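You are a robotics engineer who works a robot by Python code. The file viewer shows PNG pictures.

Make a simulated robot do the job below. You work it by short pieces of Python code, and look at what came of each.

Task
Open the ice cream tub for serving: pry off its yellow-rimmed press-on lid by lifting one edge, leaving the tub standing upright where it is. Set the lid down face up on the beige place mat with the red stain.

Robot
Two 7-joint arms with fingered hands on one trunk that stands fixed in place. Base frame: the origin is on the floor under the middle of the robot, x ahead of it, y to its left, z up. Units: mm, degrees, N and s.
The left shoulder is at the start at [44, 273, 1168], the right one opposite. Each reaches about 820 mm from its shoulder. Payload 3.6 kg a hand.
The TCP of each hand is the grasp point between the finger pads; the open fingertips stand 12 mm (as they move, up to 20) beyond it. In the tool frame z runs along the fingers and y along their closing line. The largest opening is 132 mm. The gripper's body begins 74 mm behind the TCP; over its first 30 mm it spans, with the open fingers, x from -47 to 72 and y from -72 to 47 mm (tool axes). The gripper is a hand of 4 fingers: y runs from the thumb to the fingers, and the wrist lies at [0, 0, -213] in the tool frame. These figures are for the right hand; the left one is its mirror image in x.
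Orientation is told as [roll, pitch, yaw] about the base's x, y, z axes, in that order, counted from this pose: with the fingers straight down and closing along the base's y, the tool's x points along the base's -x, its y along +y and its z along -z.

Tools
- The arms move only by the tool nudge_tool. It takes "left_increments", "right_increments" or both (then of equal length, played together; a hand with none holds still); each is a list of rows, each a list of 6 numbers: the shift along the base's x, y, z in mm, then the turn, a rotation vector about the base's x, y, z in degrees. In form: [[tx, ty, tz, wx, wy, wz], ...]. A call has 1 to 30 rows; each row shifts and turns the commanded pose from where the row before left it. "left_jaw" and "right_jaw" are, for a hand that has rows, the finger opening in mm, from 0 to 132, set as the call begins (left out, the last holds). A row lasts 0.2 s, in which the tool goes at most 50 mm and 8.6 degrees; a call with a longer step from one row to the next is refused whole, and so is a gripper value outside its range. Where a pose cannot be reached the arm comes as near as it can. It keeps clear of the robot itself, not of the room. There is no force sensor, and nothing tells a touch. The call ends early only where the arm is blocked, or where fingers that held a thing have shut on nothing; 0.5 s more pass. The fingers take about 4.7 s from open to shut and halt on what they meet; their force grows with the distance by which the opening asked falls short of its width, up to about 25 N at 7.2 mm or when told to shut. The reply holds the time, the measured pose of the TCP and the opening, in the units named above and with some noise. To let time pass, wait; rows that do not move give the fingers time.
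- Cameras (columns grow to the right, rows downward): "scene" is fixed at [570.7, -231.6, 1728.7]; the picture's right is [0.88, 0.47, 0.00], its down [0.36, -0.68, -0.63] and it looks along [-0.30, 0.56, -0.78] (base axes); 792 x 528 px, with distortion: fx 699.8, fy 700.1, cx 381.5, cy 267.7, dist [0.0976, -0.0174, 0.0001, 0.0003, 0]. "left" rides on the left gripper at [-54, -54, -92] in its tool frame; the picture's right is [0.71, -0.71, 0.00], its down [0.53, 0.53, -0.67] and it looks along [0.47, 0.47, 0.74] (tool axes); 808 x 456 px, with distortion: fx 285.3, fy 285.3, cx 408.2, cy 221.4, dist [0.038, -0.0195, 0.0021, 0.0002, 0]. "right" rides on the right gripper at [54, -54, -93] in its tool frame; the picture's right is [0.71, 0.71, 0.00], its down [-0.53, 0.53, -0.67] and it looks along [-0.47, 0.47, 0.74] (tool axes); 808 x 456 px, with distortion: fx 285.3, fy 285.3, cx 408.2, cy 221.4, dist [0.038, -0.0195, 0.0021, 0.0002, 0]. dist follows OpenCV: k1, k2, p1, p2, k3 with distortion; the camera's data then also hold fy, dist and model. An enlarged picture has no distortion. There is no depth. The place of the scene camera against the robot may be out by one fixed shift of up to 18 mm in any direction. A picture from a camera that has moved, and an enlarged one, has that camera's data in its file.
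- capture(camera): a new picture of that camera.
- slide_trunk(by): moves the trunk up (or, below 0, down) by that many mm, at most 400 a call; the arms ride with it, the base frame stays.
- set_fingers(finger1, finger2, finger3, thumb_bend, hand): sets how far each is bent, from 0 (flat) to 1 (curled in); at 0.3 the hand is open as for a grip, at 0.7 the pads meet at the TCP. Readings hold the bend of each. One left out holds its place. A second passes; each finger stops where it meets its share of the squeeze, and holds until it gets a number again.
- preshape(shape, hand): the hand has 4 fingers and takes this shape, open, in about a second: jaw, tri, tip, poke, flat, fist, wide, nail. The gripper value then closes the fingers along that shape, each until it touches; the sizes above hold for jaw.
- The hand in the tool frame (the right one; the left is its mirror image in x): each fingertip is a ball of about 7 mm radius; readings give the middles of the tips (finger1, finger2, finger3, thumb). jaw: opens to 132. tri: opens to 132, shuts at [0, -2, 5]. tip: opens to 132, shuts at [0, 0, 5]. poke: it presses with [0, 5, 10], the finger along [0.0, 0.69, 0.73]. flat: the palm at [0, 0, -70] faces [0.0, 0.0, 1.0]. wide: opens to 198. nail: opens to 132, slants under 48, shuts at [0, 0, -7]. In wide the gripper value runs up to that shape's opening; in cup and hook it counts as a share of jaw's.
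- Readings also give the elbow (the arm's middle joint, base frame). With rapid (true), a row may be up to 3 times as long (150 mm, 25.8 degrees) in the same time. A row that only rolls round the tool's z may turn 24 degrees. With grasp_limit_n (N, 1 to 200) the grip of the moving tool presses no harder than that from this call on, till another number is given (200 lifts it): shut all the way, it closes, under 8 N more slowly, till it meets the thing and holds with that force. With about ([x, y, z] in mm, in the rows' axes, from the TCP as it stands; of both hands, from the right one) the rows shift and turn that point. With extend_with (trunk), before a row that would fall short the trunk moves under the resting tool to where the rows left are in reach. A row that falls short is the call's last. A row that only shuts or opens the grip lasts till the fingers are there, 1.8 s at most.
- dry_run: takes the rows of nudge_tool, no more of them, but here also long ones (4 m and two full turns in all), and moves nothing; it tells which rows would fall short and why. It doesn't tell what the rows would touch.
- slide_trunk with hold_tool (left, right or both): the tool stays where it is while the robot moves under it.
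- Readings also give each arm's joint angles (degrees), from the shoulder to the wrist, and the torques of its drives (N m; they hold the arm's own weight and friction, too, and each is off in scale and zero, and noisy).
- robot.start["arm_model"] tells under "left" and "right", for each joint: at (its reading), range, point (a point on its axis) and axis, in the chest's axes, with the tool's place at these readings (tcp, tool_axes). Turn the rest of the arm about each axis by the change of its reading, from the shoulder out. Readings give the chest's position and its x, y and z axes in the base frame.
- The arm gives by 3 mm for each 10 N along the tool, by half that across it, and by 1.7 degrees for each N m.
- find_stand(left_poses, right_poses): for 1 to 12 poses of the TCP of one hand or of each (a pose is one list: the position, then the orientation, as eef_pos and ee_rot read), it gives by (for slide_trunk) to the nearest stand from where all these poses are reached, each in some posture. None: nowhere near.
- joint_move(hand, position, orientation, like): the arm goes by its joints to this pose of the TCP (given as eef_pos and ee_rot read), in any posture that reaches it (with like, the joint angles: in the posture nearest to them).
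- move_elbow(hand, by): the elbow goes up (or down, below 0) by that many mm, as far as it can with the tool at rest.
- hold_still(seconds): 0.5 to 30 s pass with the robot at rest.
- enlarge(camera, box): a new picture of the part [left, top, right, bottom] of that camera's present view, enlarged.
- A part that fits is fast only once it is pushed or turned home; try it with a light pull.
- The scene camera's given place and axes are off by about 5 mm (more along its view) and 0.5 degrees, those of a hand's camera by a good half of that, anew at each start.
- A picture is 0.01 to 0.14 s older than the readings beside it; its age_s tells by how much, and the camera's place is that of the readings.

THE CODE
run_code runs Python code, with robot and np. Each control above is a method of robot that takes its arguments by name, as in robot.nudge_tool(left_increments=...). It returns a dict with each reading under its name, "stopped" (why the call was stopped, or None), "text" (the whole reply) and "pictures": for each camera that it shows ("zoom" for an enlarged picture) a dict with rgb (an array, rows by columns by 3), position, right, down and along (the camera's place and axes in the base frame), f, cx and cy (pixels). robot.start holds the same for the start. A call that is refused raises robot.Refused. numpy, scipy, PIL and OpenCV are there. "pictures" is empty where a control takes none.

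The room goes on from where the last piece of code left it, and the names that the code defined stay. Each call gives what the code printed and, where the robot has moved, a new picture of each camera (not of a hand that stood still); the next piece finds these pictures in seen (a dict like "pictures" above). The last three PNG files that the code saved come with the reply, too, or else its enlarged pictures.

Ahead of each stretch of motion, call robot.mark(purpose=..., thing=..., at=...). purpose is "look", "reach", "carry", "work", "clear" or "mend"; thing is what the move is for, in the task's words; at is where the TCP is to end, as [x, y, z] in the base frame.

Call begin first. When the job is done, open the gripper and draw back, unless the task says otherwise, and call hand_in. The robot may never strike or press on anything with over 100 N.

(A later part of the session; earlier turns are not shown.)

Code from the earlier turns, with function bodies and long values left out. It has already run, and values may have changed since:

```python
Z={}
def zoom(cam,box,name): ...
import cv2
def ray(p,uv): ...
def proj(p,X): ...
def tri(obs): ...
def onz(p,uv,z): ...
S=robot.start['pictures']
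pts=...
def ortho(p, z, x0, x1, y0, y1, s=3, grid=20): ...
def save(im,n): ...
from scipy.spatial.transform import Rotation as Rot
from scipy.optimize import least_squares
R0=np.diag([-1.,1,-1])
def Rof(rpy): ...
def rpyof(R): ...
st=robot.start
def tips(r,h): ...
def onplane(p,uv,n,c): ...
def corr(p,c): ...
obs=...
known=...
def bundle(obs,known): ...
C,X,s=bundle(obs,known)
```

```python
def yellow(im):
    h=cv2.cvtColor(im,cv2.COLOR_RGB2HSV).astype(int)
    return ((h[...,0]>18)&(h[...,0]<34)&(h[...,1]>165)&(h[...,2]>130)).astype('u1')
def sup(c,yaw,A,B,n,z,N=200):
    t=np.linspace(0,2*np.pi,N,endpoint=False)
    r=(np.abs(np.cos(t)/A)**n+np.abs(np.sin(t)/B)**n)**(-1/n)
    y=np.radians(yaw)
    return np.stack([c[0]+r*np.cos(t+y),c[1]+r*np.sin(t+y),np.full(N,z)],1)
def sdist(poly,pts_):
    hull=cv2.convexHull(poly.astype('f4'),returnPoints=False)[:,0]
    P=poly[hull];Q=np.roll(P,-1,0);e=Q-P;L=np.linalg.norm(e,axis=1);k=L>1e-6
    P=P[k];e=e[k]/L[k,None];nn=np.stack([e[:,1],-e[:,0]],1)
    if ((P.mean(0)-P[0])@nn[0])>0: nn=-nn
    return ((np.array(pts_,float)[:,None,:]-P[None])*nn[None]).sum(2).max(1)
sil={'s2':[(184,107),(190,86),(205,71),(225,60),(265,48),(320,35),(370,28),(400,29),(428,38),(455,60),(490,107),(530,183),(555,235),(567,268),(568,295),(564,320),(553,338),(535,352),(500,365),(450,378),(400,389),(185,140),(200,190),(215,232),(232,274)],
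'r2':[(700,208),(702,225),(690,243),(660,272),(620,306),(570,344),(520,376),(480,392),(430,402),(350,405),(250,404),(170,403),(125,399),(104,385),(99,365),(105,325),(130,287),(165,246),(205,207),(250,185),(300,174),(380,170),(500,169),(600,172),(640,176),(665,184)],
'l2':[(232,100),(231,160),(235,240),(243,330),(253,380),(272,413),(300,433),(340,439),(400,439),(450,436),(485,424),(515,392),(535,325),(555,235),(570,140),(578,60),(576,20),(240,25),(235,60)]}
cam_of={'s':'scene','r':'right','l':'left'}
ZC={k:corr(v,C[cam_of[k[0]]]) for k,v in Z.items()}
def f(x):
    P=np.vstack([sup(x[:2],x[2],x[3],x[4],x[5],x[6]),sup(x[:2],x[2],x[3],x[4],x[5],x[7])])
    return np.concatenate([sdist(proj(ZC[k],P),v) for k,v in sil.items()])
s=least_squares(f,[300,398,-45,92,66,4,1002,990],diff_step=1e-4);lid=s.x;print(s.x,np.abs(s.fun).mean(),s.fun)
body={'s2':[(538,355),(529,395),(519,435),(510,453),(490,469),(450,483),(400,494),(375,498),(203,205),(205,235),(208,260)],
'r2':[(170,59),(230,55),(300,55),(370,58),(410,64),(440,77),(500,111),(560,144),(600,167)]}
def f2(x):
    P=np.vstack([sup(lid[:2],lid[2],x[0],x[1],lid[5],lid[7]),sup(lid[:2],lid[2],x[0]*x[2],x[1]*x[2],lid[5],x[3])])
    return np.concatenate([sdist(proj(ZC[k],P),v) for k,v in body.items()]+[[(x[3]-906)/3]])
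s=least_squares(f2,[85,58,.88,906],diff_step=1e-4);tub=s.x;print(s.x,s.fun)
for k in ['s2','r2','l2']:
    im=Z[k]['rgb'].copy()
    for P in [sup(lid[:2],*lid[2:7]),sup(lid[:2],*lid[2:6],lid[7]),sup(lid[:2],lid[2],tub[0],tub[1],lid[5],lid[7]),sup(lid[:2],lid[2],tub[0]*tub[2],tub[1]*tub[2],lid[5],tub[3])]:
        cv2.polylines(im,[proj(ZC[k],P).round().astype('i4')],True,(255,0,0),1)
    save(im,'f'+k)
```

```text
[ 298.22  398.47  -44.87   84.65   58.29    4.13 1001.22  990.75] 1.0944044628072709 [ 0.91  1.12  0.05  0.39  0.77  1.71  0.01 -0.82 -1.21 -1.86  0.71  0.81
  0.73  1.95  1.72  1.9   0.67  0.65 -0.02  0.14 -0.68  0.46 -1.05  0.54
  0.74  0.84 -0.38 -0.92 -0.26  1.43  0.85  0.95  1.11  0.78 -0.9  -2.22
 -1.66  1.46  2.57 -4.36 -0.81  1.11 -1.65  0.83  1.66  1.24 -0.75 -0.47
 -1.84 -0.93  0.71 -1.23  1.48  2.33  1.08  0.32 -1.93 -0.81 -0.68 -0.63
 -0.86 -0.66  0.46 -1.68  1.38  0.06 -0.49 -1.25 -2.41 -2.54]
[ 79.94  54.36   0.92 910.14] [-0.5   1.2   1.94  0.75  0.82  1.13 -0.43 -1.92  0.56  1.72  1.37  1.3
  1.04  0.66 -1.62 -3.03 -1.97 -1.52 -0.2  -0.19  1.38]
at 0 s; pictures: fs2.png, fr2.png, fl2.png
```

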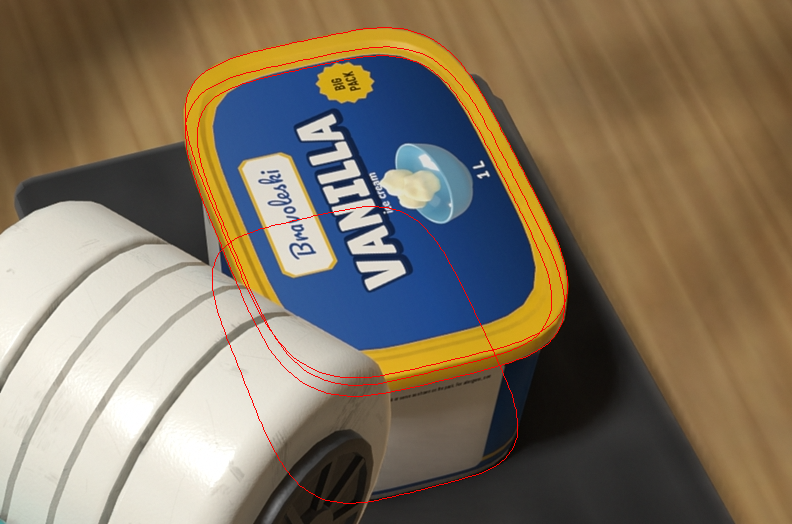

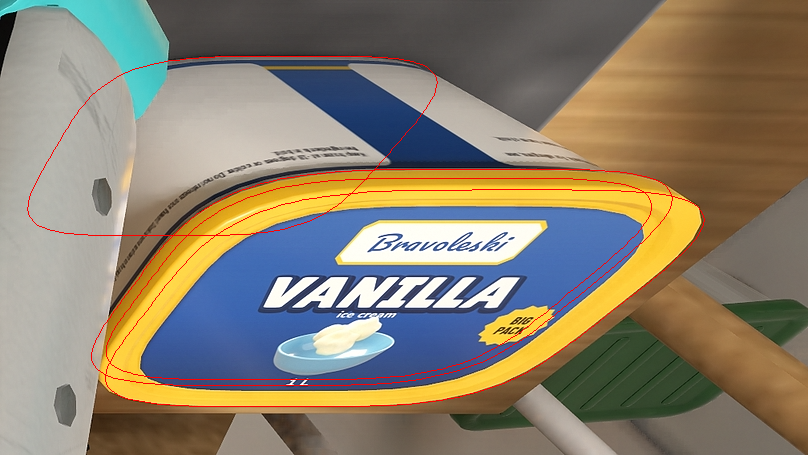

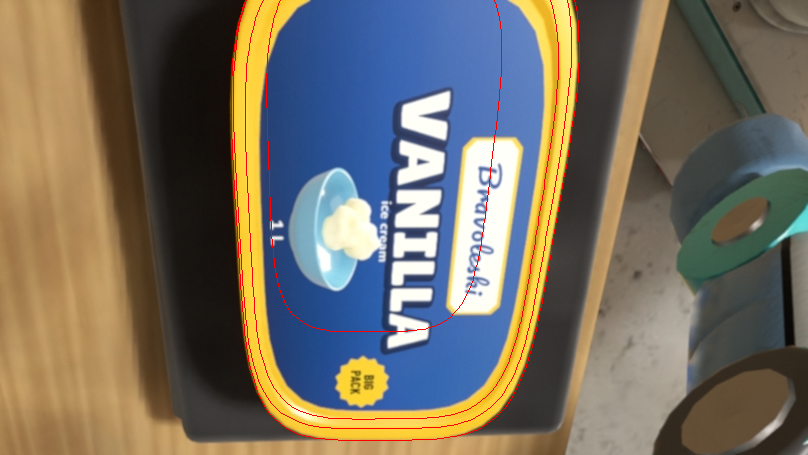

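```python
c0=np.array([lid[0],lid[1],0]);ya=np.radians(lid[2])
A=np.array([np.cos(ya),np.sin(ya),0]);B=np.array([-np.sin(ya),np.cos(ya),0]);U=np.array([0,0,1.])
def W(a,b,z): return c0+a*A+b*B+z*U
def T(p): p=np.array(p)-c0; return np.stack([p@A,p@B,p@U],-1)
def Rzy(z,y):
    z=np.array(z,float);z/=np.linalg.norm(z);y=np.array(y,float);y=y-z*(y@z);y/=np.linalg.norm(y);return np.stack([np.cross(y,z),y,z],1)
def pose(p,R): return [float(v) for v in list(p)+list(rpyof(R))]
def fs(**k):
    try:
        r=robot.find_stand(**k);return r['text']
    except robot.Refused as e: return 'REF '+str(e)
for th in [20,35,50]:
    t=np.radians(th);z=-A*np.cos(t)-U*np.sin(t)
    for sg in (1,-1):
        print(th,sg,fs(right_poses=[pose(W(55,0,965),Rzy(z,sg*B))]))
for yaw in [27.7,117.7]:
    print('mat',fs(left_poses=[[683,302,865,0,0,yaw]]))
    print('mat',fs(left_poses=[[665,293,865,0,0,yaw]]))
print('lid',fs(left_poses=[[298,398,1000,0,0,-45]]))
print('lid',fs(right_poses=[[298,398,1000,0,0,-45]]))
print(robot.dry_run(left_increments=[[-35,-12,-229,0,0,-45],[0,0,60,0,0,0],[385,-96,-100,0,0,72],[0,0,-95,0,0,0]])['text'])
```

```text
20 1 by: None
20 -1 by: None
35 1 by: None
35 -1 by: None
50 1 by: None
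50 -1 by: None
mat by: None
mat by: None
mat by: None
mat by: None
lid by: 0.0
lid by: None
left hand would fall short: row 3, 4 (row 3: the arm is stretched; short by 34.0 mm and 6.0 degrees; no clear posture reaches the last pose from here; it does with the tool turned by [14.0, -27.0, 0.0] degrees about the base axes; with extend_with the robot looks for a place from which the rows are in reach)
left fingertips at the last pose, as now bent (base frame): [[748.0, 335.0, 862.0], [650.0, 367.0, 862.0], [618.0, 269.0, 862.0], [716.0, 237.0, 862.0]]
at 0 s; pictures: scene
```

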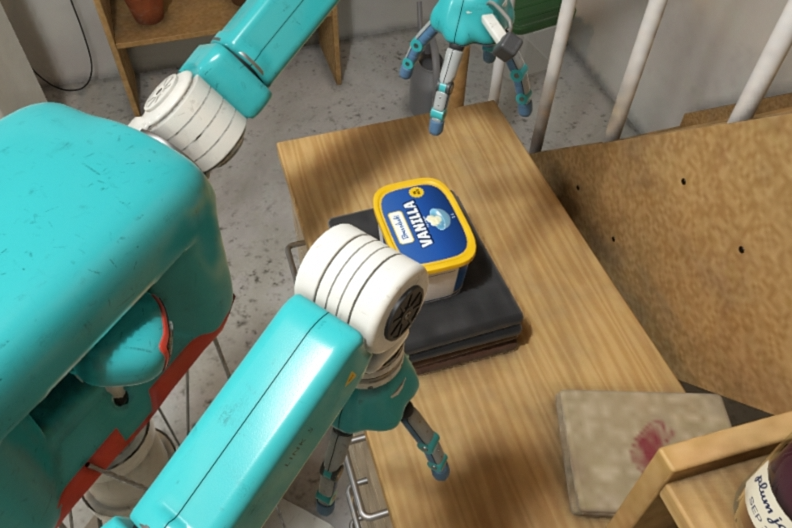

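```python
AM=st['arm_model']
def rv(axis,ang):
    K=np.array([[0,-axis[2],axis[1]],[axis[2],0,-axis[0]],[-axis[1],axis[0],0]])
    return np.eye(3)+np.sin(ang)*K+(1-np.cos(ang))*K@K
CH=(np.array(st['chest position']),np.array(st['chest axes']).T)
def fk(h,q,ch=None):
    ch=ch or CH
    m=AM[h];R=np.eye(3);t=np.zeros(3);P=[];AX=[]
    for i in range(7):
        p=np.array(m['point'][i]);ax=np.array(m['axis'][i]);ax=ax/np.linalg.norm(ax)
        P.append(R@p+t);AX.append(R@ax)
        Ri=rv(ax,np.radians(q[i]-m['at'][i]))
        t=R@(p-Ri@p)+t;R=R@Ri
    tcp=R@np.array(m['tcp'])+t;Rt=R@np.array(m['tool_axes']).T
    return ch[1]@tcp+ch[0],ch[1]@Rt,np.array(P)@ch[1].T+ch[0],np.array(AX)@ch[1].T
for h in ['left','right']:
    p,R,P,AX=fk(h,st[h+'_joint angles']);print(p,rpyof(R));print(P)
    q=np.array(st[h+'_joint angles'])
    for e in [2,10,20,30,45,60]:
        q[3]=e;P=fk(h,q)[2];print(e,np.linalg.norm(P[5]-P[1]))
# probe reach vs. trunk height
for z in [865,1000]:
  for x in [560,580,600,620,640,660]:
    print(z,x,fs(left_poses=[[x,290,z,0,0,27]]))
for z in [500,600,700]:
  for x in [560,600,640,680]:
    print(z,x,fs(left_poses=[[x,290,z,0,0,27]]))
```

```text
[ 333.05  410.01 1232.17] [-0.01 -0.05 -0.1 ]
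[[  26.96  214.7  1138.95]
 [  43.89  273.2  1169.39]
 [  58.98  357.88 1206.34]
 [ 116.6   544.81 1307.74]
 [ 192.17  517.61 1361.48]
 [ 332.86  410.04 1445.08]
 [ 332.98  410.03 1390.05]]
2 600.944120090458
10 602.8175658402504
20 601.035953185439
30 594.6871929416
45 576.7165473650198
60 548.896874069206
[ 416.51   28.39 1135.35] [0.02 0.01 0.12]
[[  26.92 -214.4  1138.99]
 [  47.1  -275.   1162.55]
 [ 138.24 -270.26 1183.67]
 [ 347.14 -231.86 1241.92]
 [ 388.6  -152.6  1278.61]
 [ 416.56   28.29 1348.25]
 [ 416.54   28.29 1293.22]]
2 600.9203610743407
10 602.7944012809988
20 601.0142285932309
30 594.6675498386134
45 576.7008312954495
60 548.8854225479562
865 560 by: -200.0
865 580 by: -200.0
865 600 by: -200.0
865 620 by: -200.0
865 640 by: None
865 660 by: None
1000 560 by: 0.0
1000 580 by: 0.0
1000 600 by: 0.0
1000 620 by: None
1000 640 by: None
1000 660 by: None
500 560 by: -300.0
500 600 by: -400.0
500 640 by: -400.0
500 680 by: -400.0
600 560 by: -300.0
600 600 by: -400.0
600 640 by: -400.0
600 680 by: -400.0
700 560 by: -200.0
700 600 by: -400.0
700 640 by: -400.0
700 680 by: -400.0
at 0 s; pictures: scene
```

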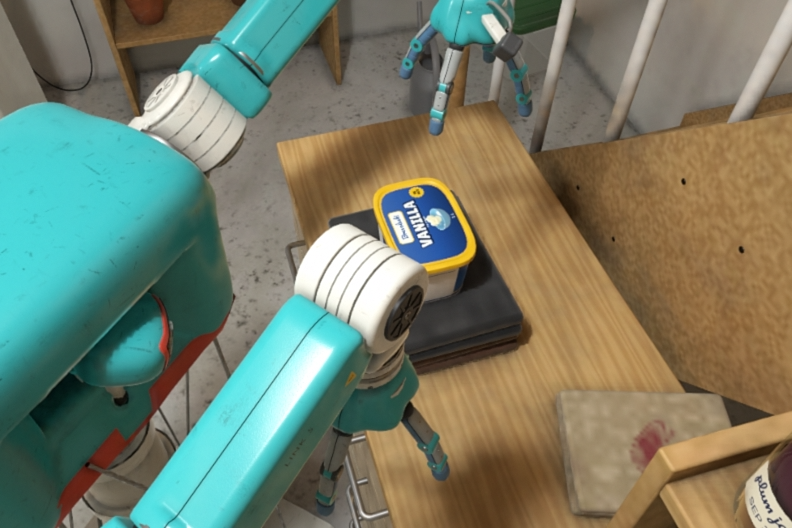

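```python
from scipy.spatial import cKDTree
def finger(r):
    base=np.array([37,-76.]);P=np.array([[37,-76],[60,-41],[70.6,-13],[73,5.]])-base
    L=np.linalg.norm(P[-1]);d=np.arcsin((r-37)/L)-np.arctan2(*P[-1])
    M=np.array([[np.cos(d),np.sin(d)],[-np.sin(d),np.cos(d)]])
    P=P@M.T+base
    Q=np.vstack([np.linspace(P[i],P[i+1],12) for i in range(3)])
    rad=np.concatenate([np.full(12,9.),np.full(12,8.5),np.linspace(8,7,12)])
    return Q,rad
lidP=np.vstack([sup(lid[:2],*lid[2:6],z,400) for z in np.linspace(lid[7],lid[6],6)]+[sup(lid[:2],lid[2],lid[3]*k,lid[4]*k,lid[5],lid[6],200) for k in np.linspace(.05,.95,19)])
bodyP=np.vstack([sup(lid[:2],lid[2],tub[0]*k,tub[1]*k,lid[5],z,400) for k,z in zip(np.linspace(tub[2],1,60),np.linspace(908,991,60))])
kl,kb=cKDTree(lidP),cKDTree(bodyP)
def stackd(P):
    t=T(P);d=np.stack([np.maximum(np.maximum(-135-t[:,0],t[:,0]-165),0),np.maximum(np.abs(t[:,1])-107,0),np.maximum(t[:,2]-908,0)],1);return np.linalg.norm(d,axis=1)
def fpts(p,R,dirv,r):
    Q,rad=finger(r);return p+np.outer(Q[:,0],R@np.array(dirv,float))+np.outer(Q[:,1],R[:,2]),rad
def clr(p,R,dirv,r):
    P,rad=fpts(p,R,dirv,r);return np.array([(kl.query(P)[0]-rad).min(),(kb.query(P)[0]-rad).min(),(stackd(P)-rad).min()])
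for th in [40,45,50,55,60]:
  for at,zt in [(-55,955),(-55,965),(-60,955),(-60,965),(-65,965),(-65,955),(-50,950)]:
    t=np.radians(th);R=Rzy(A*np.cos(t)-U*np.sin(t),B);p=W(at,0,zt)
    for r in np.arange(73,40,-.25):
        c=clr(p,R,[0,1,0],r)
        if c[1]<=0:break
    tp=T(fpts(p,R,[0,1,0],r)[0][-1])
    print(th,at,zt,'r',r,'tip',tp.round(),'lidclr',c[0].round(1),'low96',clr(p,R,[1,0,0],96)[2].round(1),'low55',clr(p,R,[1,0,0],55)[1:].round(1),'up',clr(p,R,[-1,0,0],96)[0].round())
SC={k:corr(v,C[k]) for k,v in S.items()}
print('stack',T(X['st1']),T(X['st2']),[T(onz(ZC['l2'],uv,905)) for uv in [(200,442),(290,441),(520,434),(555,431)]])
print('mat',[T(X[k]) for k in ['m1','m2','m3']],onz(ZC['r3'],(267,304),854))
print('table right edge',T(onz(SC['right'],(344,74),829)),T(onz(ZC['r3'],(278,200),829)))
```

```text
40 -55 955 r 57.25 tip [-47.  57. 948.] lidclr 5.9 low96 -8.5 low55 [ 2.  -7.2] up 22.0
40 -55 965 r 57.75 tip [-47.  58. 958.] lidclr 1.7 low96 -7.5 low55 [1.1 0.9] up 32.0
40 -60 955 r 56.25 tip [-52.  56. 948.] lidclr 9.2 low96 -7.7 low55 [ 6.9 -7.2] up 23.0
40 -60 965 r 57.0 tip [-52.  57. 958.] lidclr 4.3 low96 -7.5 low55 [6.1 0.9] up 33.0
40 -65 965 r 55.75 tip [-57.  56. 958.] lidclr 6.9 low96 -7.1 low55 [11.   0.9] up 34.0
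40 -65 955 r 55.0 tip [-57.  55. 948.] lidclr 12.4 low96 -7.1 low55 [11.8 -7.2] up 24.0
40 -50 950 r 57.5 tip [-42.  57. 943.] lidclr 5.1 low96 -8.5 low55 [ 0.9 -7.6] up 17.0
45 -55 955 r 57.0 tip [-48.  57. 948.] lidclr 2.7 low96 -7.7 low55 [ 5.8 -6.5] up 22.0
45 -55 965 r 57.75 tip [-48.  58. 958.] lidclr -0.3 low96 -7.2 low55 [5.  3.5] up 32.0
45 -60 955 r 56.25 tip [-53.  56. 948.] lidclr 6.2 low96 -7.0 low55 [10.8 -6.5] up 22.0
45 -60 965 r 56.75 tip [-53.  57. 958.] lidclr 2.3 low96 -7.0 low55 [10.   3.5] up 32.0
45 -65 965 r 55.5 tip [-57.  56. 957.] lidclr 4.9 low96 -2.2 low55 [15.   3.5] up 32.0
45 -65 955 r 55.0 tip [-57.  55. 947.] lidclr 9.6 low96 -2.2 low55 [15.8 -6.5] up 22.0
45 -50 950 r 57.5 tip [-43.  58. 943.] lidclr 1.3 low96 -8.5 low55 [ 2.1 -7.4] up 17.0
50 -55 955 r 57.0 tip [-48.  57. 947.] lidclr -0.2 low96 -7.0 low55 [ 9.5 -3.6] up 16.0
50 -55 965 r 57.5 tip [-48.  57. 957.] lidclr -2.1 low96 -4.2 low55 [8.7 6.4] up 26.0
50 -60 955 r 56.0 tip [-53.  56. 947.] lidclr 3.2 low96 -2.1 low55 [14.5 -3.6] up 16.0
50 -60 965 r 56.5 tip [-53.  56. 957.] lidclr 0.3 low96 -1.4 low55 [13.7  6.4] up 26.0
50 -65 965 r 55.25 tip [-58.  55. 957.] lidclr 3.0 low96 3.3 low55 [18.7  6.4] up 26.0
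50 -65 955 r 54.75 tip [-58.  55. 947.] lidclr 6.7 low96 2.9 low55 [19.5 -3.6] up 16.0
50 -50 950 r 57.25 tip [-43.  57. 942.] lidclr -2.3 low96 -7.6 low55 [ 4.9 -7.1] up 11.0
55 -55 955 r 56.75 tip [-49.  57. 946.] lidclr -2.7 low96 -2.7 low55 [12.9 -0.4] up 10.0
55 -55 965 r 57.5 tip [-49.  57. 957.] lidclr -3.5 low96 3.9 low55 [12.1  9.6] up 20.0
55 -60 955 r 55.75 tip [-54.  56. 946.] lidclr 0.4 low96 2.3 low55 [17.9 -0.4] up 10.0
55 -60 965 r 56.5 tip [-54.  56. 956.] lidclr -1.3 low96 6.7 low55 [17.1  9.6] up 20.0
55 -65 965 r 55.0 tip [-59.  55. 956.] lidclr 1.2 low96 10.4 low55 [22.1  9.6] up 20.0
55 -65 955 r 54.25 tip [-59.  54. 946.] lidclr 3.8 low96 7.3 low55 [22.9 -0.4] up 10.0
55 -50 950 r 58.75 tip [-44.  59. 942.] lidclr -5.0 low96 -7.2 low55 [ 8.3 -5.4] up 5.0
60 -55 955 r 56.75 tip [-50.  57. 946.] lidclr -5.0 low96 4.0 low55 [16.   3.2] up 4.0
60 -55 965 r 57.5 tip [-50.  58. 956.] lidclr -4.9 low96 12.3 low55 [15.2 13.2] up 13.0
60 -60 955 r 55.5 tip [-55.  56. 946.] lidclr -2.1 low96 8.1 low55 [21.   3.2] up 3.0
60 -60 965 r 56.25 tip [-55.  56. 956.] lidclr -2.9 low96 14.9 low55 [20.2 13.2] up 13.0
60 -65 965 r 54.75 tip [-60.  55. 956.] lidclr -0.6 low96 18.2 low55 [25.2 13.2] up 13.0
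60 -65 955 r 54.0 tip [-60.  54. 945.] lidclr 1.1 low96 12.6 low55 [26.   3.2] up 3.0
60 -50 950 r 66.5 tip [-46.  66. 943.] lidclr -5.8 low96 -3.0 low55 [11.4 -1.8] up -2.0
stack [-131.87 -106.9   903.59] [-136.06  101.53  903.8 ] [array([-138.11,   94.76,  905.  ]), array([-137.92,   43.78,  905.  ]), array([-134.66,  -85.92,  905.  ]), array([-132.96, -105.32,  905.  ])]
mat [array([232.32, 126.77, 853.6 ]), array([296.14, 330.07, 854.09]), array([385.67,  75.4 , 853.49])] [816.79 281.99 854.  ]
table right edge [ 425.5  -149.78  829.  ] [431.97 176.63 829.  ]
at 0 s; pictures: none, as the robot has not moved
```

```python
cur=dict(st)
def PR(h,r=None):
    r=r or cur;return np.array(r[h+'_eef_pos'],float),Rof(r[h+'_ee_rot'])
def inc(p0,R0_,p1,R1): return [float(v) for v in list(p1-p0)+list(Rot.from_matrix(R1@R0_.T).as_rotvec(degrees=True))]
def longrows(h,wps):
    p,R=PR(h);rows=[]
    for p1,R1 in wps: rows.append(inc(p,R,p1,R1));p,R=p1,R1
    return rows
def Rpry(phi,pit,sg=1):
    f_,t=np.radians([phi,pit]);return Rzy((B*np.cos(f_)-A*np.sin(f_))*np.cos(t)-U*np.sin(t),sg*U)
def Rhold(th):
    t=np.radians(th);return Rzy(A*np.cos(t)-U*np.sin(t),B)
print(robot.dry_run(left_increments=longrows('left',[(W(-110,0,1030),Rhold(45)),(W(-58,0,966),Rhold(45))]))['text'])
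for a0 in [-10,20]:
  for phi in [0,15,30,45]:
    R=Rpry(phi,15);p=W(a0,-62,993)
    print(a0,phi,(p-213*R[:,2]).round(),robot.dry_run(right_increments=longrows('right',[(p-30*R[:,2],R),(p,R),(p+30*U,R)]))['text'].split('\n')[0],fs(right_poses=[pose(p,R)]))
```

```text
left hand would fall short: row 1, 2 (row 1: joint 2 at its end (1 is at the shoulder); short by 66.0 mm and 18.0 degrees; another posture of the arm reaches the last pose; with extend_with the robot looks for a place from which the rows are in reach)
left fingertips at the last pose, as now bent (base frame): [[295.0, 400.0, 1016.0], [310.0, 488.0, 964.0], [222.0, 473.0, 912.0], [207.0, 385.0, 964.0]]
-10 0 [ 102.  216. 1048.] right hand would fall short: row 1, 2, 3 (row 1: the arm would meet the robot's body; short by 124.0 mm and 28.0 degrees; no clear posture reaches the last pose from here; with extend_with the robot looks for a place from which the rows are in reach) by: None
-10 15 [ 145.  183. 1048.] right hand would fall short: row 1, 2, 3 (row 1: the arm would meet the robot's body; short by 77.0 mm and 16.0 degrees; no clear posture reaches the last pose from here; with extend_with the robot looks for a place from which the rows are in reach) by: None
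-10 30 [ 195.  163. 1048.] right hand would fall short: row 1, 2, 3 (row 1: the arm would meet the robot's body; short by 30.0 mm and 6.0 degrees; no clear posture reaches the last pose from here; with extend_with the robot looks for a place from which the rows are in reach) by: None
-10 45 [ 248.  156. 1048.] right hand would fall short: row 1, 2, 3 (row 1: the arm would meet the robot's body; short by 5.0 mm and 1.0 degrees; the last pose is in reach with the trunk moved by -250.0 mm; with extend_with the robot looks for a place from which the rows are in reach) by: -300.0
20 0 [ 124.  195. 1048.] right hand would fall short: row 1, 2, 3 (row 1: the arm would meet the robot's body; short by 94.0 mm and 22.0 degrees; no clear posture reaches the last pose from here; with extend_with the robot looks for a place from which the rows are in reach) by: None
20 15 [ 166.  162. 1048.] right hand would fall short: row 1, 2, 3 (row 1: the arm would meet the robot's body; short by 45.0 mm and 10.0 degrees; no clear posture reaches the last pose from here; it does with the tool turned by [4.0, 7.0, 29.0] degrees about the base axes; with extend_with the robot looks for a place from which the rows are in reach) by: None
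20 30 [ 216.  142. 1048.] right hand would fall short: row 2, 3 (row 2: the arm would meet the robot's body; short by 30.0 mm and 0.0 degrees; the last pose is in reach with the trunk moved by -300.0 mm; with extend_with the robot looks for a place from which the rows are in reach) by: None
20 45 [ 269.  135. 1048.] every row is in reach by: 0.0
at 0 s; pictures: scene
```

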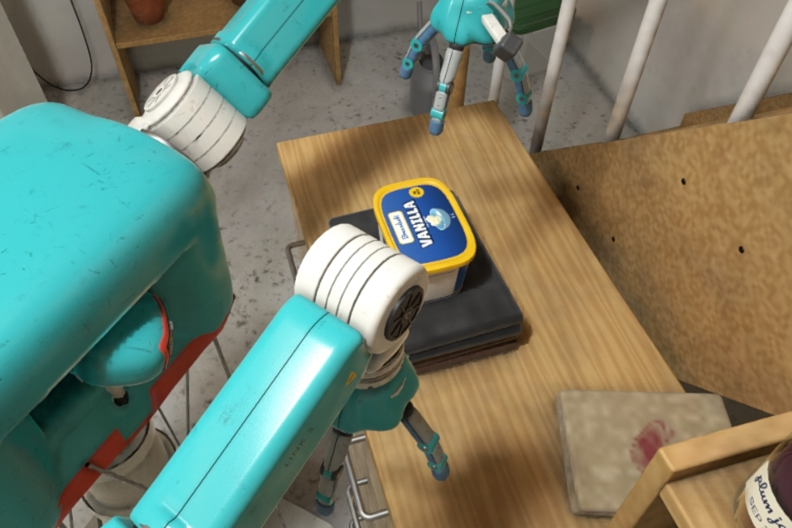

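```python
def ik(h,p,R,q0,ch=None,w=0.0,elb=None):
    rg=np.array(AM[h]['range'])
    def f(q):
        P,Rt,J,_=fk(h,q,ch)
        r=[P-p,Rot.from_matrix(Rt@R.T).as_rotvec()*200,w*(q-q0)]
        if elb is not None: r.append(0.02*(J[3]-elb))
        return np.concatenate(r)
    s=least_squares(f,np.clip(q0,rg[:,0]+.1,rg[:,1]-.1),bounds=(rg[:,0],rg[:,1]),max_nfev=60)
    return s.x,np.linalg.norm(s.fun[:6])
def allik(h,p,R,n=40,ch=None):
    rg=np.array(AM[h]['range']);rs=np.random.RandomState(0);out=[]
    for i in range(n):
        q,e=ik(h,p,R,rs.uniform(rg[:,0],rg[:,1]),ch,w=0.01)
        if e<1 and all(np.abs(q-o).max()>15 for o in out): out.append(q)
    out.sort(key=lambda q:(q[5]>0,q[0]))
    for q in out: print('  ',q.round(),'elbow',fk(h,q,ch)[2][3].round())
    return out
import time;t0=time.time()
print('hold');o=allik('left',W(-58,0,966),Rhold(45),60)
print('lid');o=allik('left',W(-35,0,1010),Rhold(80),60)
print(time.time()-t0)
```

```text
hold
   [-66.  71.  54. 131. 120. -50.  39.] elbow [-136.  557. 1154.]
   [-36.  52.  50. 132. 103. -79.  52.] elbow [-116.  530. 1005.]
   [ -12.   35.   56.  133.   94. -109.   56.] elbow [-31. 479. 901.]
   [  -5.  147.  -59.  133. -130.  -44.  -65.] elbow [  65.  474. 1384.]
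   [  12.  142.  -68.  134. -145.  -36.  -51.] elbow [  17.  496. 1368.]
   [  31.  139.  -79.  134. -164.  -31.  -35.] elbow [ -24.  512. 1345.]
   [  80.  142. -111.  134.  144.  -36.   12.] elbow [-103.  533. 1256.]
   [ 100.  147. -121.  133.  128.  -45.   26.] elbow [-127.  533. 1199.]
   [ 100.   30.  122.  133.  -93. -115.  -97.] elbow [ 346.  356. 1215.]
   [ -49.   61.   50.  132.  -70.   64. -133.] elbow [-136.  548. 1076.]
   [ -32.   49.   51.  132.  -78.   83. -128.] elbow [-108.  525.  988.]
   [  -8.   32.   58.  133.  -87.  115. -123.] elbow [ -9. 467. 888.]
   [ -5. 147. -59. 133.  50.  43. 115.] elbow [  65.  474. 1384.]
   [ 35. 139. -82. 134.  11.  31. 150.] elbow [ -32.  515. 1340.]
   [ 56. 139. -96. 134. -12.  31. 171.] elbow [ -68.  526. 1306.]
   [  75.  141. -108.  134.  -31.   34. -172.] elbow [ -96.  532. 1267.]
   [100.  30. 122. 133.  87. 115.  83.] elbow [ 346.  356. 1215.]
   [134.  55. 130. 132.  74.  73.  90.] elbow [ 232.  427. 1368.]
   [151.  66. 128. 131.  65.  55.  97.] elbow [ 154.  463. 1394.]
   [170.  75. 122. 130.  52.  41. 109.] elbow [  79.  494. 1392.]
lid
   [-51.  96.  61. 132. 107. -81.  79.] elbow [  -7.  588. 1206.]
   [-35.  92.  49. 132. 105. -87.  81.] elbow [  -1.  593. 1178.]
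   [-17.  86.  38. 133. 103. -97.  83.] elbow [  14.  596. 1132.]
   [   1.   71.   32.  134.   98. -115.   87.] elbow [  53.  583. 1052.]
   [ 15. 147. -32. 135. 141. -41.  48.] elbow [  16.  466. 1393.]
   [ 31. 135. -39. 136. 126. -52.  63.] elbow [  -5.  516. 1345.]
   [ 65. 126. -64. 137. 114. -66.  72.] elbow [ -14.  556. 1283.]
   [  93.   -4.   90.  138.  -96. -114.  -71.] elbow [ 348.  190. 1141.]
   [ 112.   -1.  106.  138. -100.  -95.  -68.] elbow [ 334.  174. 1236.]
   [ 147.  131. -135.  136.   99.  -91.   79.] elbow [  -4.  582. 1164.]
   [-10.  81.  35. 134. -79. 102. -95.] elbow [  24.  594. 1106.]
   [  15.  147.  -32.  135.  -39.   41. -132.] elbow [  16.  466. 1393.]
   [  46.  130.  -50.  137.  -61.   59. -112.] elbow [ -12.  540. 1312.]
   [  68.  126.  -67.  138.  -67.   67. -108.] elbow [ -14.  558. 1279.]
   [  91.  124.  -87.  138.  -71.   72. -105.] elbow [ -14.  569. 1251.]
   [ 93.  -4.  89. 138.  84. 115. 109.] elbow [ 348.  190. 1138.]
   [ 107.  125. -102.  138.  -74.   77. -104.] elbow [ -13.  575. 1232.]
   [120.   2. 113. 138.  78.  86. 114.] elbow [ 321.  176. 1279.]
   [134.   9. 125. 137.  73.  69. 118.] elbow [ 286.  195. 1353.]
   [147.  22. 135. 136.  63.  50. 127.] elbow [ 231.  240. 1420.]
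   [166.  45. 146. 136.  24.  28. 164.] elbow [ 132.  346. 1464.]
6.17301082611084
at 0 s; pictures: none, as the robot has not moved
```

```python
def Rhold(th,psi=0,roll=0):
    t=np.radians(th);R=Rzy(A*np.cos(t)-U*np.sin(t),B)
    return rv(U,np.radians(-psi))@R@rv([0,0,1.],np.radians(roll))
for psi in [0,8,15]:
  for roll in [0,-90,-180]:
    R=Rhold(45,psi,roll);p=W(-58,0,966)
    Rm=Rhold(80,psi,roll*.6)
    txt=robot.dry_run(left_increments=longrows('left',[(W(-50,10,1120),Rm),(p-60*R[:,2],R),(p,R)]))['text'].split('\n')[0]
    print(psi,roll,txt[:200])
    # min j2 on the self-motion
  for dz in [0,50,100]:
    ch=(CH[0]+dz*U,CH[1]);R=Rhold(45,psi,0)
    for back in [0,60]:
        out=[]
        for e in [1300,1250,1200,1150]:
            q,er=ik('left',p-back*R[:,2],R,np.array([90,140,-115,134,-40,40,-160.]),ch,elb=np.array([-80,540,e+dz]))
            out.append((q[[1,3,6]].round().tolist(),round(er)))
        print('   dz',dz,'back',back,out)
for a0 in [-30,-10,10]:
  for phi in [45,55,65]:
    R=Rpry(phi,8);p=W(a0,-61,984)-R@np.array([0,-73,5.])
    print(a0,phi,(p-213*R[:,2]).round(),robot.dry_run(right_increments=longrows('right',[(p-30*R[:,2]-10*U,R),(p-10*U,R),(p+35*U,R)]))['text'].split('\n')[0][:200])
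```

```text
0 0 left hand would fall short: row 2, 3 (row 2: joint 2 at its end (1 is at the shoulder); short by 47.0 mm and 14.0 degrees; another posture of the arm reaches the last pose; with extend_with the robot 
0 -90 left hand would fall short: row 2 (row 2: joint 2 at its end (1 is at the shoulder); short by 38.0 mm and 15.0 degrees; another posture of the arm reaches the last pose; with extend_with the robot loo
0 -180 left hand would fall short: row 2 (row 2: joint 2 at its end (1 is at the shoulder); short by 29.0 mm and 19.0 degrees; another posture of the arm reaches the last pose; with extend_with the robot loo
   dz 0 back 0 [([141.0, 134.0, -172.0], 0), ([141.0, 134.0, -170.0], 0), ([145.0, 134.0, -157.0], 0), ([147.0, 133.0, -154.0], 0)]
   dz 0 back 60 [([147.0, 129.0, -172.0], 11), ([147.0, 129.0, -172.0], 11), ([147.0, 129.0, -172.0], 11), ([147.0, 129.0, -172.0], 11)]
   dz 50 back 0 [([137.0, 131.0, -172.0], 0), ([137.0, 131.0, -172.0], 0), ([140.0, 131.0, -165.0], 0), ([147.0, 130.0, -155.0], 0)]
   dz 50 back 60 [([147.0, 129.0, -172.0], 3), ([147.0, 129.0, -172.0], 3), ([147.0, 129.0, -172.0], 3), ([147.0, 129.0, -172.0], 3)]
   dz 100 back 0 [([136.0, 127.0, -172.0], 2), ([136.0, 127.0, -172.0], 2), ([136.0, 127.0, -172.0], 2), ([136.0, 127.0, -172.0], 2)]
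   dz 100 back 60 [([147.0, 126.0, -172.0], 1), ([147.0, 126.0, -172.0], 1), ([147.0, 126.0, -172.0], 1), ([147.0, 126.0, -172.0], 1)]
8 0 every row is in reach
8 -90 every row is in reach
8 -180 every row is in reach
   dz 0 back 0 [([139.0, 130.0, -172.0], 0), ([139.0, 130.0, -172.0], 0), ([143.0, 129.0, -164.0], 0), ([147.0, 129.0, -157.0], 0)]
   dz 0 back 60 [([147.0, 125.0, -172.0], 0), ([147.0, 125.0, -172.0], 0), ([147.0, 125.0, -172.0], 0), ([147.0, 125.0, -172.0], 0)]
   dz 50 back 0 [([138.0, 127.0, -172.0], 0), ([138.0, 127.0, -172.0], 0), ([139.0, 127.0, -171.0], 0), ([146.0, 126.0, -162.0], 0)]
   dz 50 back 60 [([147.0, 124.0, -172.0], 0), ([147.0, 124.0, -172.0], 0), ([147.0, 124.0, -172.0], 0), ([147.0, 124.0, -172.0], 0)]
   dz 100 back 0 [([136.0, 124.0, -172.0], 9), ([136.0, 124.0, -172.0], 9), ([136.0, 124.0, -172.0], 9), ([136.0, 124.0, -172.0], 9)]
   dz 100 back 60 [([147.0, 121.0, -172.0], 3), ([147.0, 121.0, -172.0], 3), ([147.0, 121.0, -172.0], 3), ([147.0, 121.0, -172.0], 3)]
15 0 every row is in reach
15 -90 every row is in reach
15 -180 every row is in reach
   dz 0 back 0 [([139.0, 126.0, -172.0], 0), ([139.0, 126.0, -172.0], 0), ([140.0, 126.0, -169.0], 0), ([146.0, 125.0, -161.0], 0)]
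   dz 0 back 60 [([145.0, 121.0, -172.0], 0), ([145.0, 121.0, -172.0], 0), ([145.0, 120.0, -171.0], 0), ([147.0, 120.0, -167.0], 0)]
   dz 50 back 0 [([140.0, 123.0, -172.0], 0), ([140.0, 123.0, -172.0], 0), ([140.0, 123.0, -172.0], 0), ([144.0, 123.0, -168.0], 0)]
   dz 50 back 60 [([146.0, 119.0, -172.0], 0), ([146.0, 119.0, -172.0], 0), ([146.0, 119.0, -172.0], 0), ([147.0, 119.0, -171.0], 0)]
   dz 100 back 0 [([136.0, 123.0, -172.0], 16), ([136.0, 123.0, -172.0], 16), ([136.0, 123.0, -172.0], 16), ([136.0, 123.0, -172.0], 16)]
   dz 100 back 60 [([147.0, 117.0, -172.0], 6), ([147.0, 117.0, -172.0], 6), ([147.0, 117.0, -172.0], 6), ([147.0, 117.0, -172.0], 6)]
-30 45 [ 234.  171. 1087.] right hand would fall short: row 1, 2, 3 (row 1: the arm would meet the robot's body; short by 27.0 mm and 6.0 degrees; the last pose is in reach with the trunk moved by -250.0 mm; with extend_with th
-30 55 [ 270.  174. 1087.] right hand would fall short: row 1, 2, 3 (row 1: the arm would meet the robot's body; short by 16.0 mm and 4.0 degrees; the last pose is in reach with the trunk moved by -250.0 mm; with extend_with th
-30 65 [ 305.  183. 1087.] right hand would fall short: row 1, 2, 3 (row 1: the arm would meet the robot's body; short by 18.0 mm and 4.0 degrees; no clear posture reaches the last pose from here; with extend_with the robot loo
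-10 45 [ 249.  157. 1087.] right hand would fall short: row 1, 2, 3 (row 1: the arm would meet the robot's body; short by 12.0 mm and 3.0 degrees; the last pose is in reach with the trunk moved by -200.0 mm; with extend_with th
-10 55 [ 284.  160. 1087.] right hand would fall short: row 2, 3 (row 2: the arm would meet the robot's body; short by 20.0 mm and 0.0 degrees; the last pose is in reach with the trunk moved by -250.0 mm; with extend_with the r
-10 65 [ 319.  169. 1087.] right hand would fall short: row 2, 3 (row 2: the arm would meet the robot's body; short by 30.0 mm and 0.0 degrees; the last pose is in reach with the trunk moved by -300.0 mm; with extend_with the r
10 45 [ 263.  142. 1087.] right hand would fall short: row 2, 3 (row 2: the arm would meet the robot's body; short by 10.0 mm and 0.0 degrees; the last pose is in reach with the trunk moved by -200.0 mm; with extend_with the r
10 55 [ 298.  146. 1087.] right hand would fall short: row 2, 3 (row 2: the arm would meet the robot's body; short by 20.0 mm and 0.0 degrees; the last pose is in reach with the trunk moved by -200.0 mm; with extend_with the r
10 65 [ 333.  155. 1087.] right hand would fall short: row 2, 3 (row 2: the arm would meet the robot's body; short by 20.0 mm and 0.0 degrees; the last pose is in reach with the trunk moved by -250.0 mm; with extend_with the r
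at 0 s; pictures: scene
```

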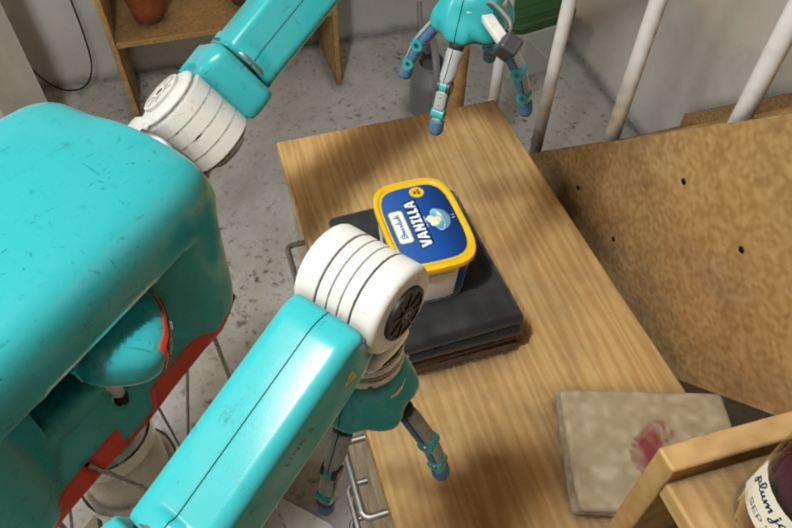

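```python
for pit in [-10,-20]:
 for a0 in [-25,-10,5]:
  for phi in [40,48,56]:
    R=Rpry(phi,pit);p=W(a0,-61,984)-R@np.array([0,-73,5.])
    print(pit,a0,phi,(p-213*R[:,2]).round(),robot.dry_run(right_increments=longrows('right',[(p-30*B-10*U,R),(p-10*U,R),(p+3*B,R),(p+35*U+8*B,R)]))['text'].split('\n')[0][:130])
```

```text
-10 -25 40 [ 218.  146. 1018.] right hand would fall short: row 1, 2, 3, 4 (row 1: the arm would meet the robot's body; short by 21.0 mm and 6.0 degrees; the las
-10 -25 48 [ 250.  146. 1018.] right hand would fall short: row 1, 2, 3, 4 (row 1: the arm would meet the robot's body; short by 30.0 mm and 8.0 degrees; the las
-10 -25 56 [ 281.  150. 1018.] right hand would fall short: row 2, 3, 4 (row 2: the arm would meet the robot's body; short by 20.0 mm and 0.0 degrees; the last p
-10 -10 40 [ 229.  136. 1018.] right hand would fall short: row 1, 2, 3, 4 (row 1: the arm would meet the robot's body; short by 10.0 mm and 3.0 degrees; the las
-10 -10 48 [ 261.  135. 1018.] right hand would fall short: row 1, 2, 3, 4 (row 1: the arm would meet the robot's body; short by 18.0 mm and 5.0 degrees; the las
-10 -10 56 [ 292.  139. 1018.] right hand would fall short: row 2, 3, 4 (row 2: the arm would meet the robot's body; short by 4.0 mm and 0.0 degrees; the last po
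-10 5 40 [ 239.  125. 1018.] right hand would fall short: row 1 (row 1: the arm would meet the robot's body; short by 10.0 mm and 3.0 degrees; the last pose is
-10 5 48 [ 271.  125. 1018.] right hand would fall short: row 2 (row 2: the arm would meet the robot's body; short by 20.0 mm and 0.0 degrees; the last pose is
-10 5 56 [ 303.  129. 1018.] every row is in reach
-20 -25 40 [218. 144. 978.] right hand would fall short: row 1, 2, 3, 4 (row 1: the arm would meet the robot's body; short by 28.0 mm and 9.0 degrees; the las
-20 -25 48 [250. 143. 978.] right hand would fall short: row 1, 2, 3, 4 (row 1: the arm would meet the robot's body; short by 27.0 mm and 8.0 degrees; the las
-20 -25 56 [282. 147. 978.] right hand would fall short: row 2, 3, 4 (row 2: the arm would meet the robot's body; short by 25.0 mm and 0.0 degrees; the last p
-20 -10 40 [229. 133. 978.] right hand would fall short: row 1, 2, 3, 4 (row 1: the arm would meet the robot's body; short by 36.0 mm and 11.0 degrees; the la
-20 -10 48 [261. 133. 978.] right hand would fall short: row 1, 2, 3, 4 (row 1: the arm would meet the robot's body; short by 14.0 mm and 4.0 degrees; the las
-20 -10 56 [292. 137. 978.] right hand would fall short: row 2, 3, 4 (row 2: the arm would meet the robot's body; short by 8.0 mm and 0.0 degrees; the last po
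-20 5 40 [239. 123. 978.] right hand would fall short: row 1 (row 1: the arm would meet the robot's body; short by 26.0 mm and 8.0 degrees; the last pose is
-20 5 48 [271. 122. 978.] right hand would fall short: row 2 (row 2: the arm would meet the robot's body; short by 19.0 mm and 0.0 degrees; the last pose is
-20 5 56 [303. 126. 978.] every row is in reach
at 0 s; pictures: scene
```

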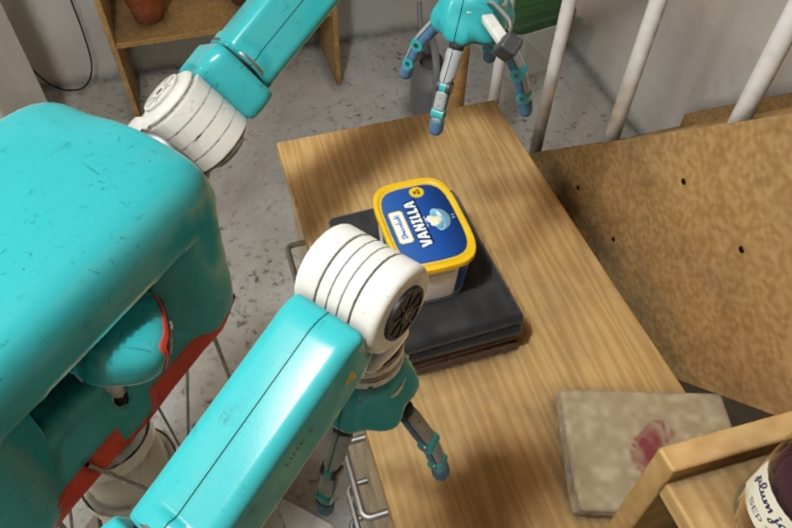

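```python
def upd(r):
    cur.update({k:v for k,v in r.items() if k!='pictures'})
    if r.get('stopped'): print('STOPPED',r['stopped'])
    return r
def show(*hs):
    for h in hs:
        print(h,'T',T(cur[h+'_eef_pos']),'pos',cur[h+'_eef_pos'],cur[h+'_ee_rot'],'w',cur[h+'_width'],cur[h+'_shape'],cur[h+'_bend'])
        print('  tips',cur[h+'_fingertips']);print('  tipsT',T(tips(cur,h)).round(1).tolist())
        print('  q',cur[h+'_joint angles'],'tau',cur[h+'_joint torques'],'elb',cur[h+'_elbow'])
    print('t',cur['time_s'],'chest',cur['chest position'])
robot.mark(purpose='reach',thing='ice cream tub',at=W(-58,0,966).tolist())
upd(robot.preshape(shape='tip',hand='left'));show('left')
r=upd(robot.set_fingers(finger3=0.43,hand='left'));show('left');print(r['text'])
```

```text
left T [  16.87   33.49 1228.6 ] pos [333.8, 410.3, 1228.6] [0.0, 0.1, 0.0] w 132.0 tip [0.08, 0.3, 0.08, 0.23]
  tips [[-94.2, 0.1, -7.2], [0.7, 72.1, 4.7], [94.0, -0.1, -8.0], [-0.4, -72.9, 4.1]]
  tipsT [[83.6, 100.0, 1235.6], [-34.5, 84.1, 1223.9], [-49.7, -32.9, 1236.8], [68.6, -17.9, 1224.5]]
  q [127.7, 96.4, -87.9, 102.3, -56.7, 115.2, -52.6] tau [6.92, -3.45, 4.55, -1.97, 0.02, 0.0, 0.02] elb [112.8, 544.3, 1307.5]
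t 0.9 chest [7.9, 0.2, 1138.1]
left T [  15.74   33.06 1230.8 ] pos [332.7, 410.8, 1230.8] [0.0, 0.1, 0.0] w 106.1 fingers [0.05, 0.3, 0.41, 0.24]
  tips [[-95.6, 0.2, -8.9], [0.7, 72.1, 4.7], [54.7, 0.2, 6.0], [-0.4, -72.9, 4.1]]
  tipsT [[83.4, 100.7, 1239.5], [-35.6, 83.7, 1226.1], [-23.2, -5.4, 1224.9], [67.4, -18.3, 1226.7]]
  q [127.9, 96.4, -87.7, 102.3, -56.5, 115.5, -52.5] tau [7.02, -3.23, 4.53, -1.87, 0.0, -0.04, 0.02] elb [117.9, 544.3, 1307.1]
t 3.0 chest [7.9, 0.1, 1138.1]
time_s: 3.0
left_eef_pos: [332.7, 410.8, 1230.8]
left_ee_rot: [0.0, 0.1, 0.0]
left_width: 106.1
left_shape: fingers
left_bend: [0.05, 0.3, 0.41, 0.24]
left_fingertips: [[-95.6, 0.2, -8.9], [0.7, 72.1, 4.7], [54.7, 0.2, 6.0], [-0.4, -72.9, 4.1]]
left_joint angles: [127.9, 96.4, -87.7, 102.3, -56.5, 115.5, -52.5]
left_joint torques: [7.02, -3.23, 4.53, -1.87, 0.0, -0.04, 0.02]
left_elbow: [117.9, 544.3, 1307.1]
right_eef_pos: [417.3, 27.8, 1133.2]
right_ee_rot: [0.0, 0.2, 0.0]
right_width: 132.0
right_shape: jaw
right_bend: [0.3, 0.3, 0.3, 0.3]
right_fingertips: [[72.1, 0.3, 4.5], [-0.5, 71.7, 5.6], [-72.2, 0.0, 4.9], [-0.5, -73.2, 4.7]]
right_joint angles: [105.0, 18.9, -54.4, 74.7, 98.4, -110.8, -8.9]
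right_joint torques: [10.47, 5.65, 5.48, -0.07, -0.07, 0.17, -0.13]
right_elbow: [348.2, -233.2, 1240.2]
trunk travel left (down, up): [-414.0, 261.0]
chest position: [7.9, 0.1, 1138.1]
chest axes: [[0.9994, -0.0001, -0.0332], [0.0001, 1.0, 0.0], [0.0332, 0.0, 0.9994]]
at 3 s; pictures: scene, left
```

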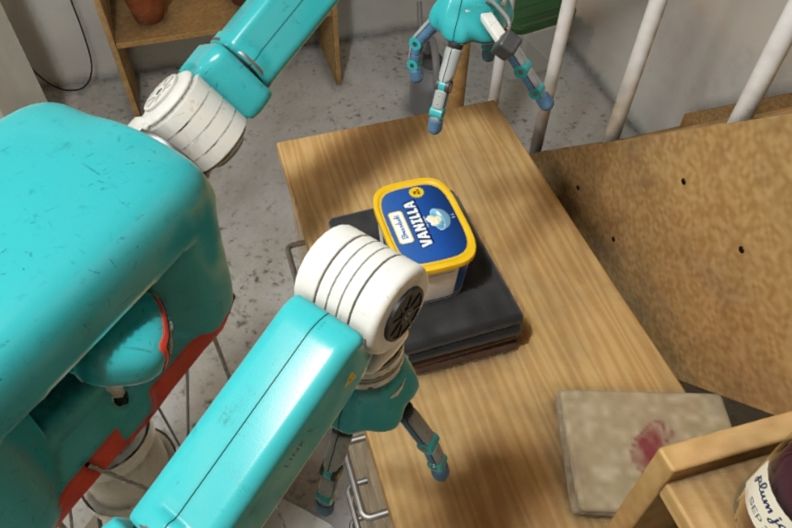

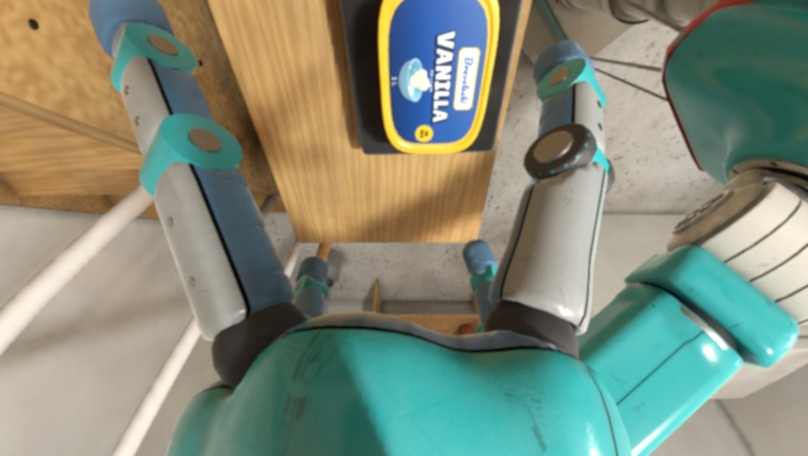

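```python
p=zoom('scene',[385,0,565,145],'s9')
```

```text
s9 (524, 792, 3) {'position': array([ 570.7, -231.6, 1728.7]), 'right': array([0.88, 0.47, 0.  ]), 'down': array([ 0.36, -0.68, -0.63]), 'along': array([-0.3 ,  0.56, -0.78]), 'f': 2571.3, 'cx': 55.7, 'cy': 969.9, 'age_s': 0.106}
at 3 s; pictures: s9.png
```

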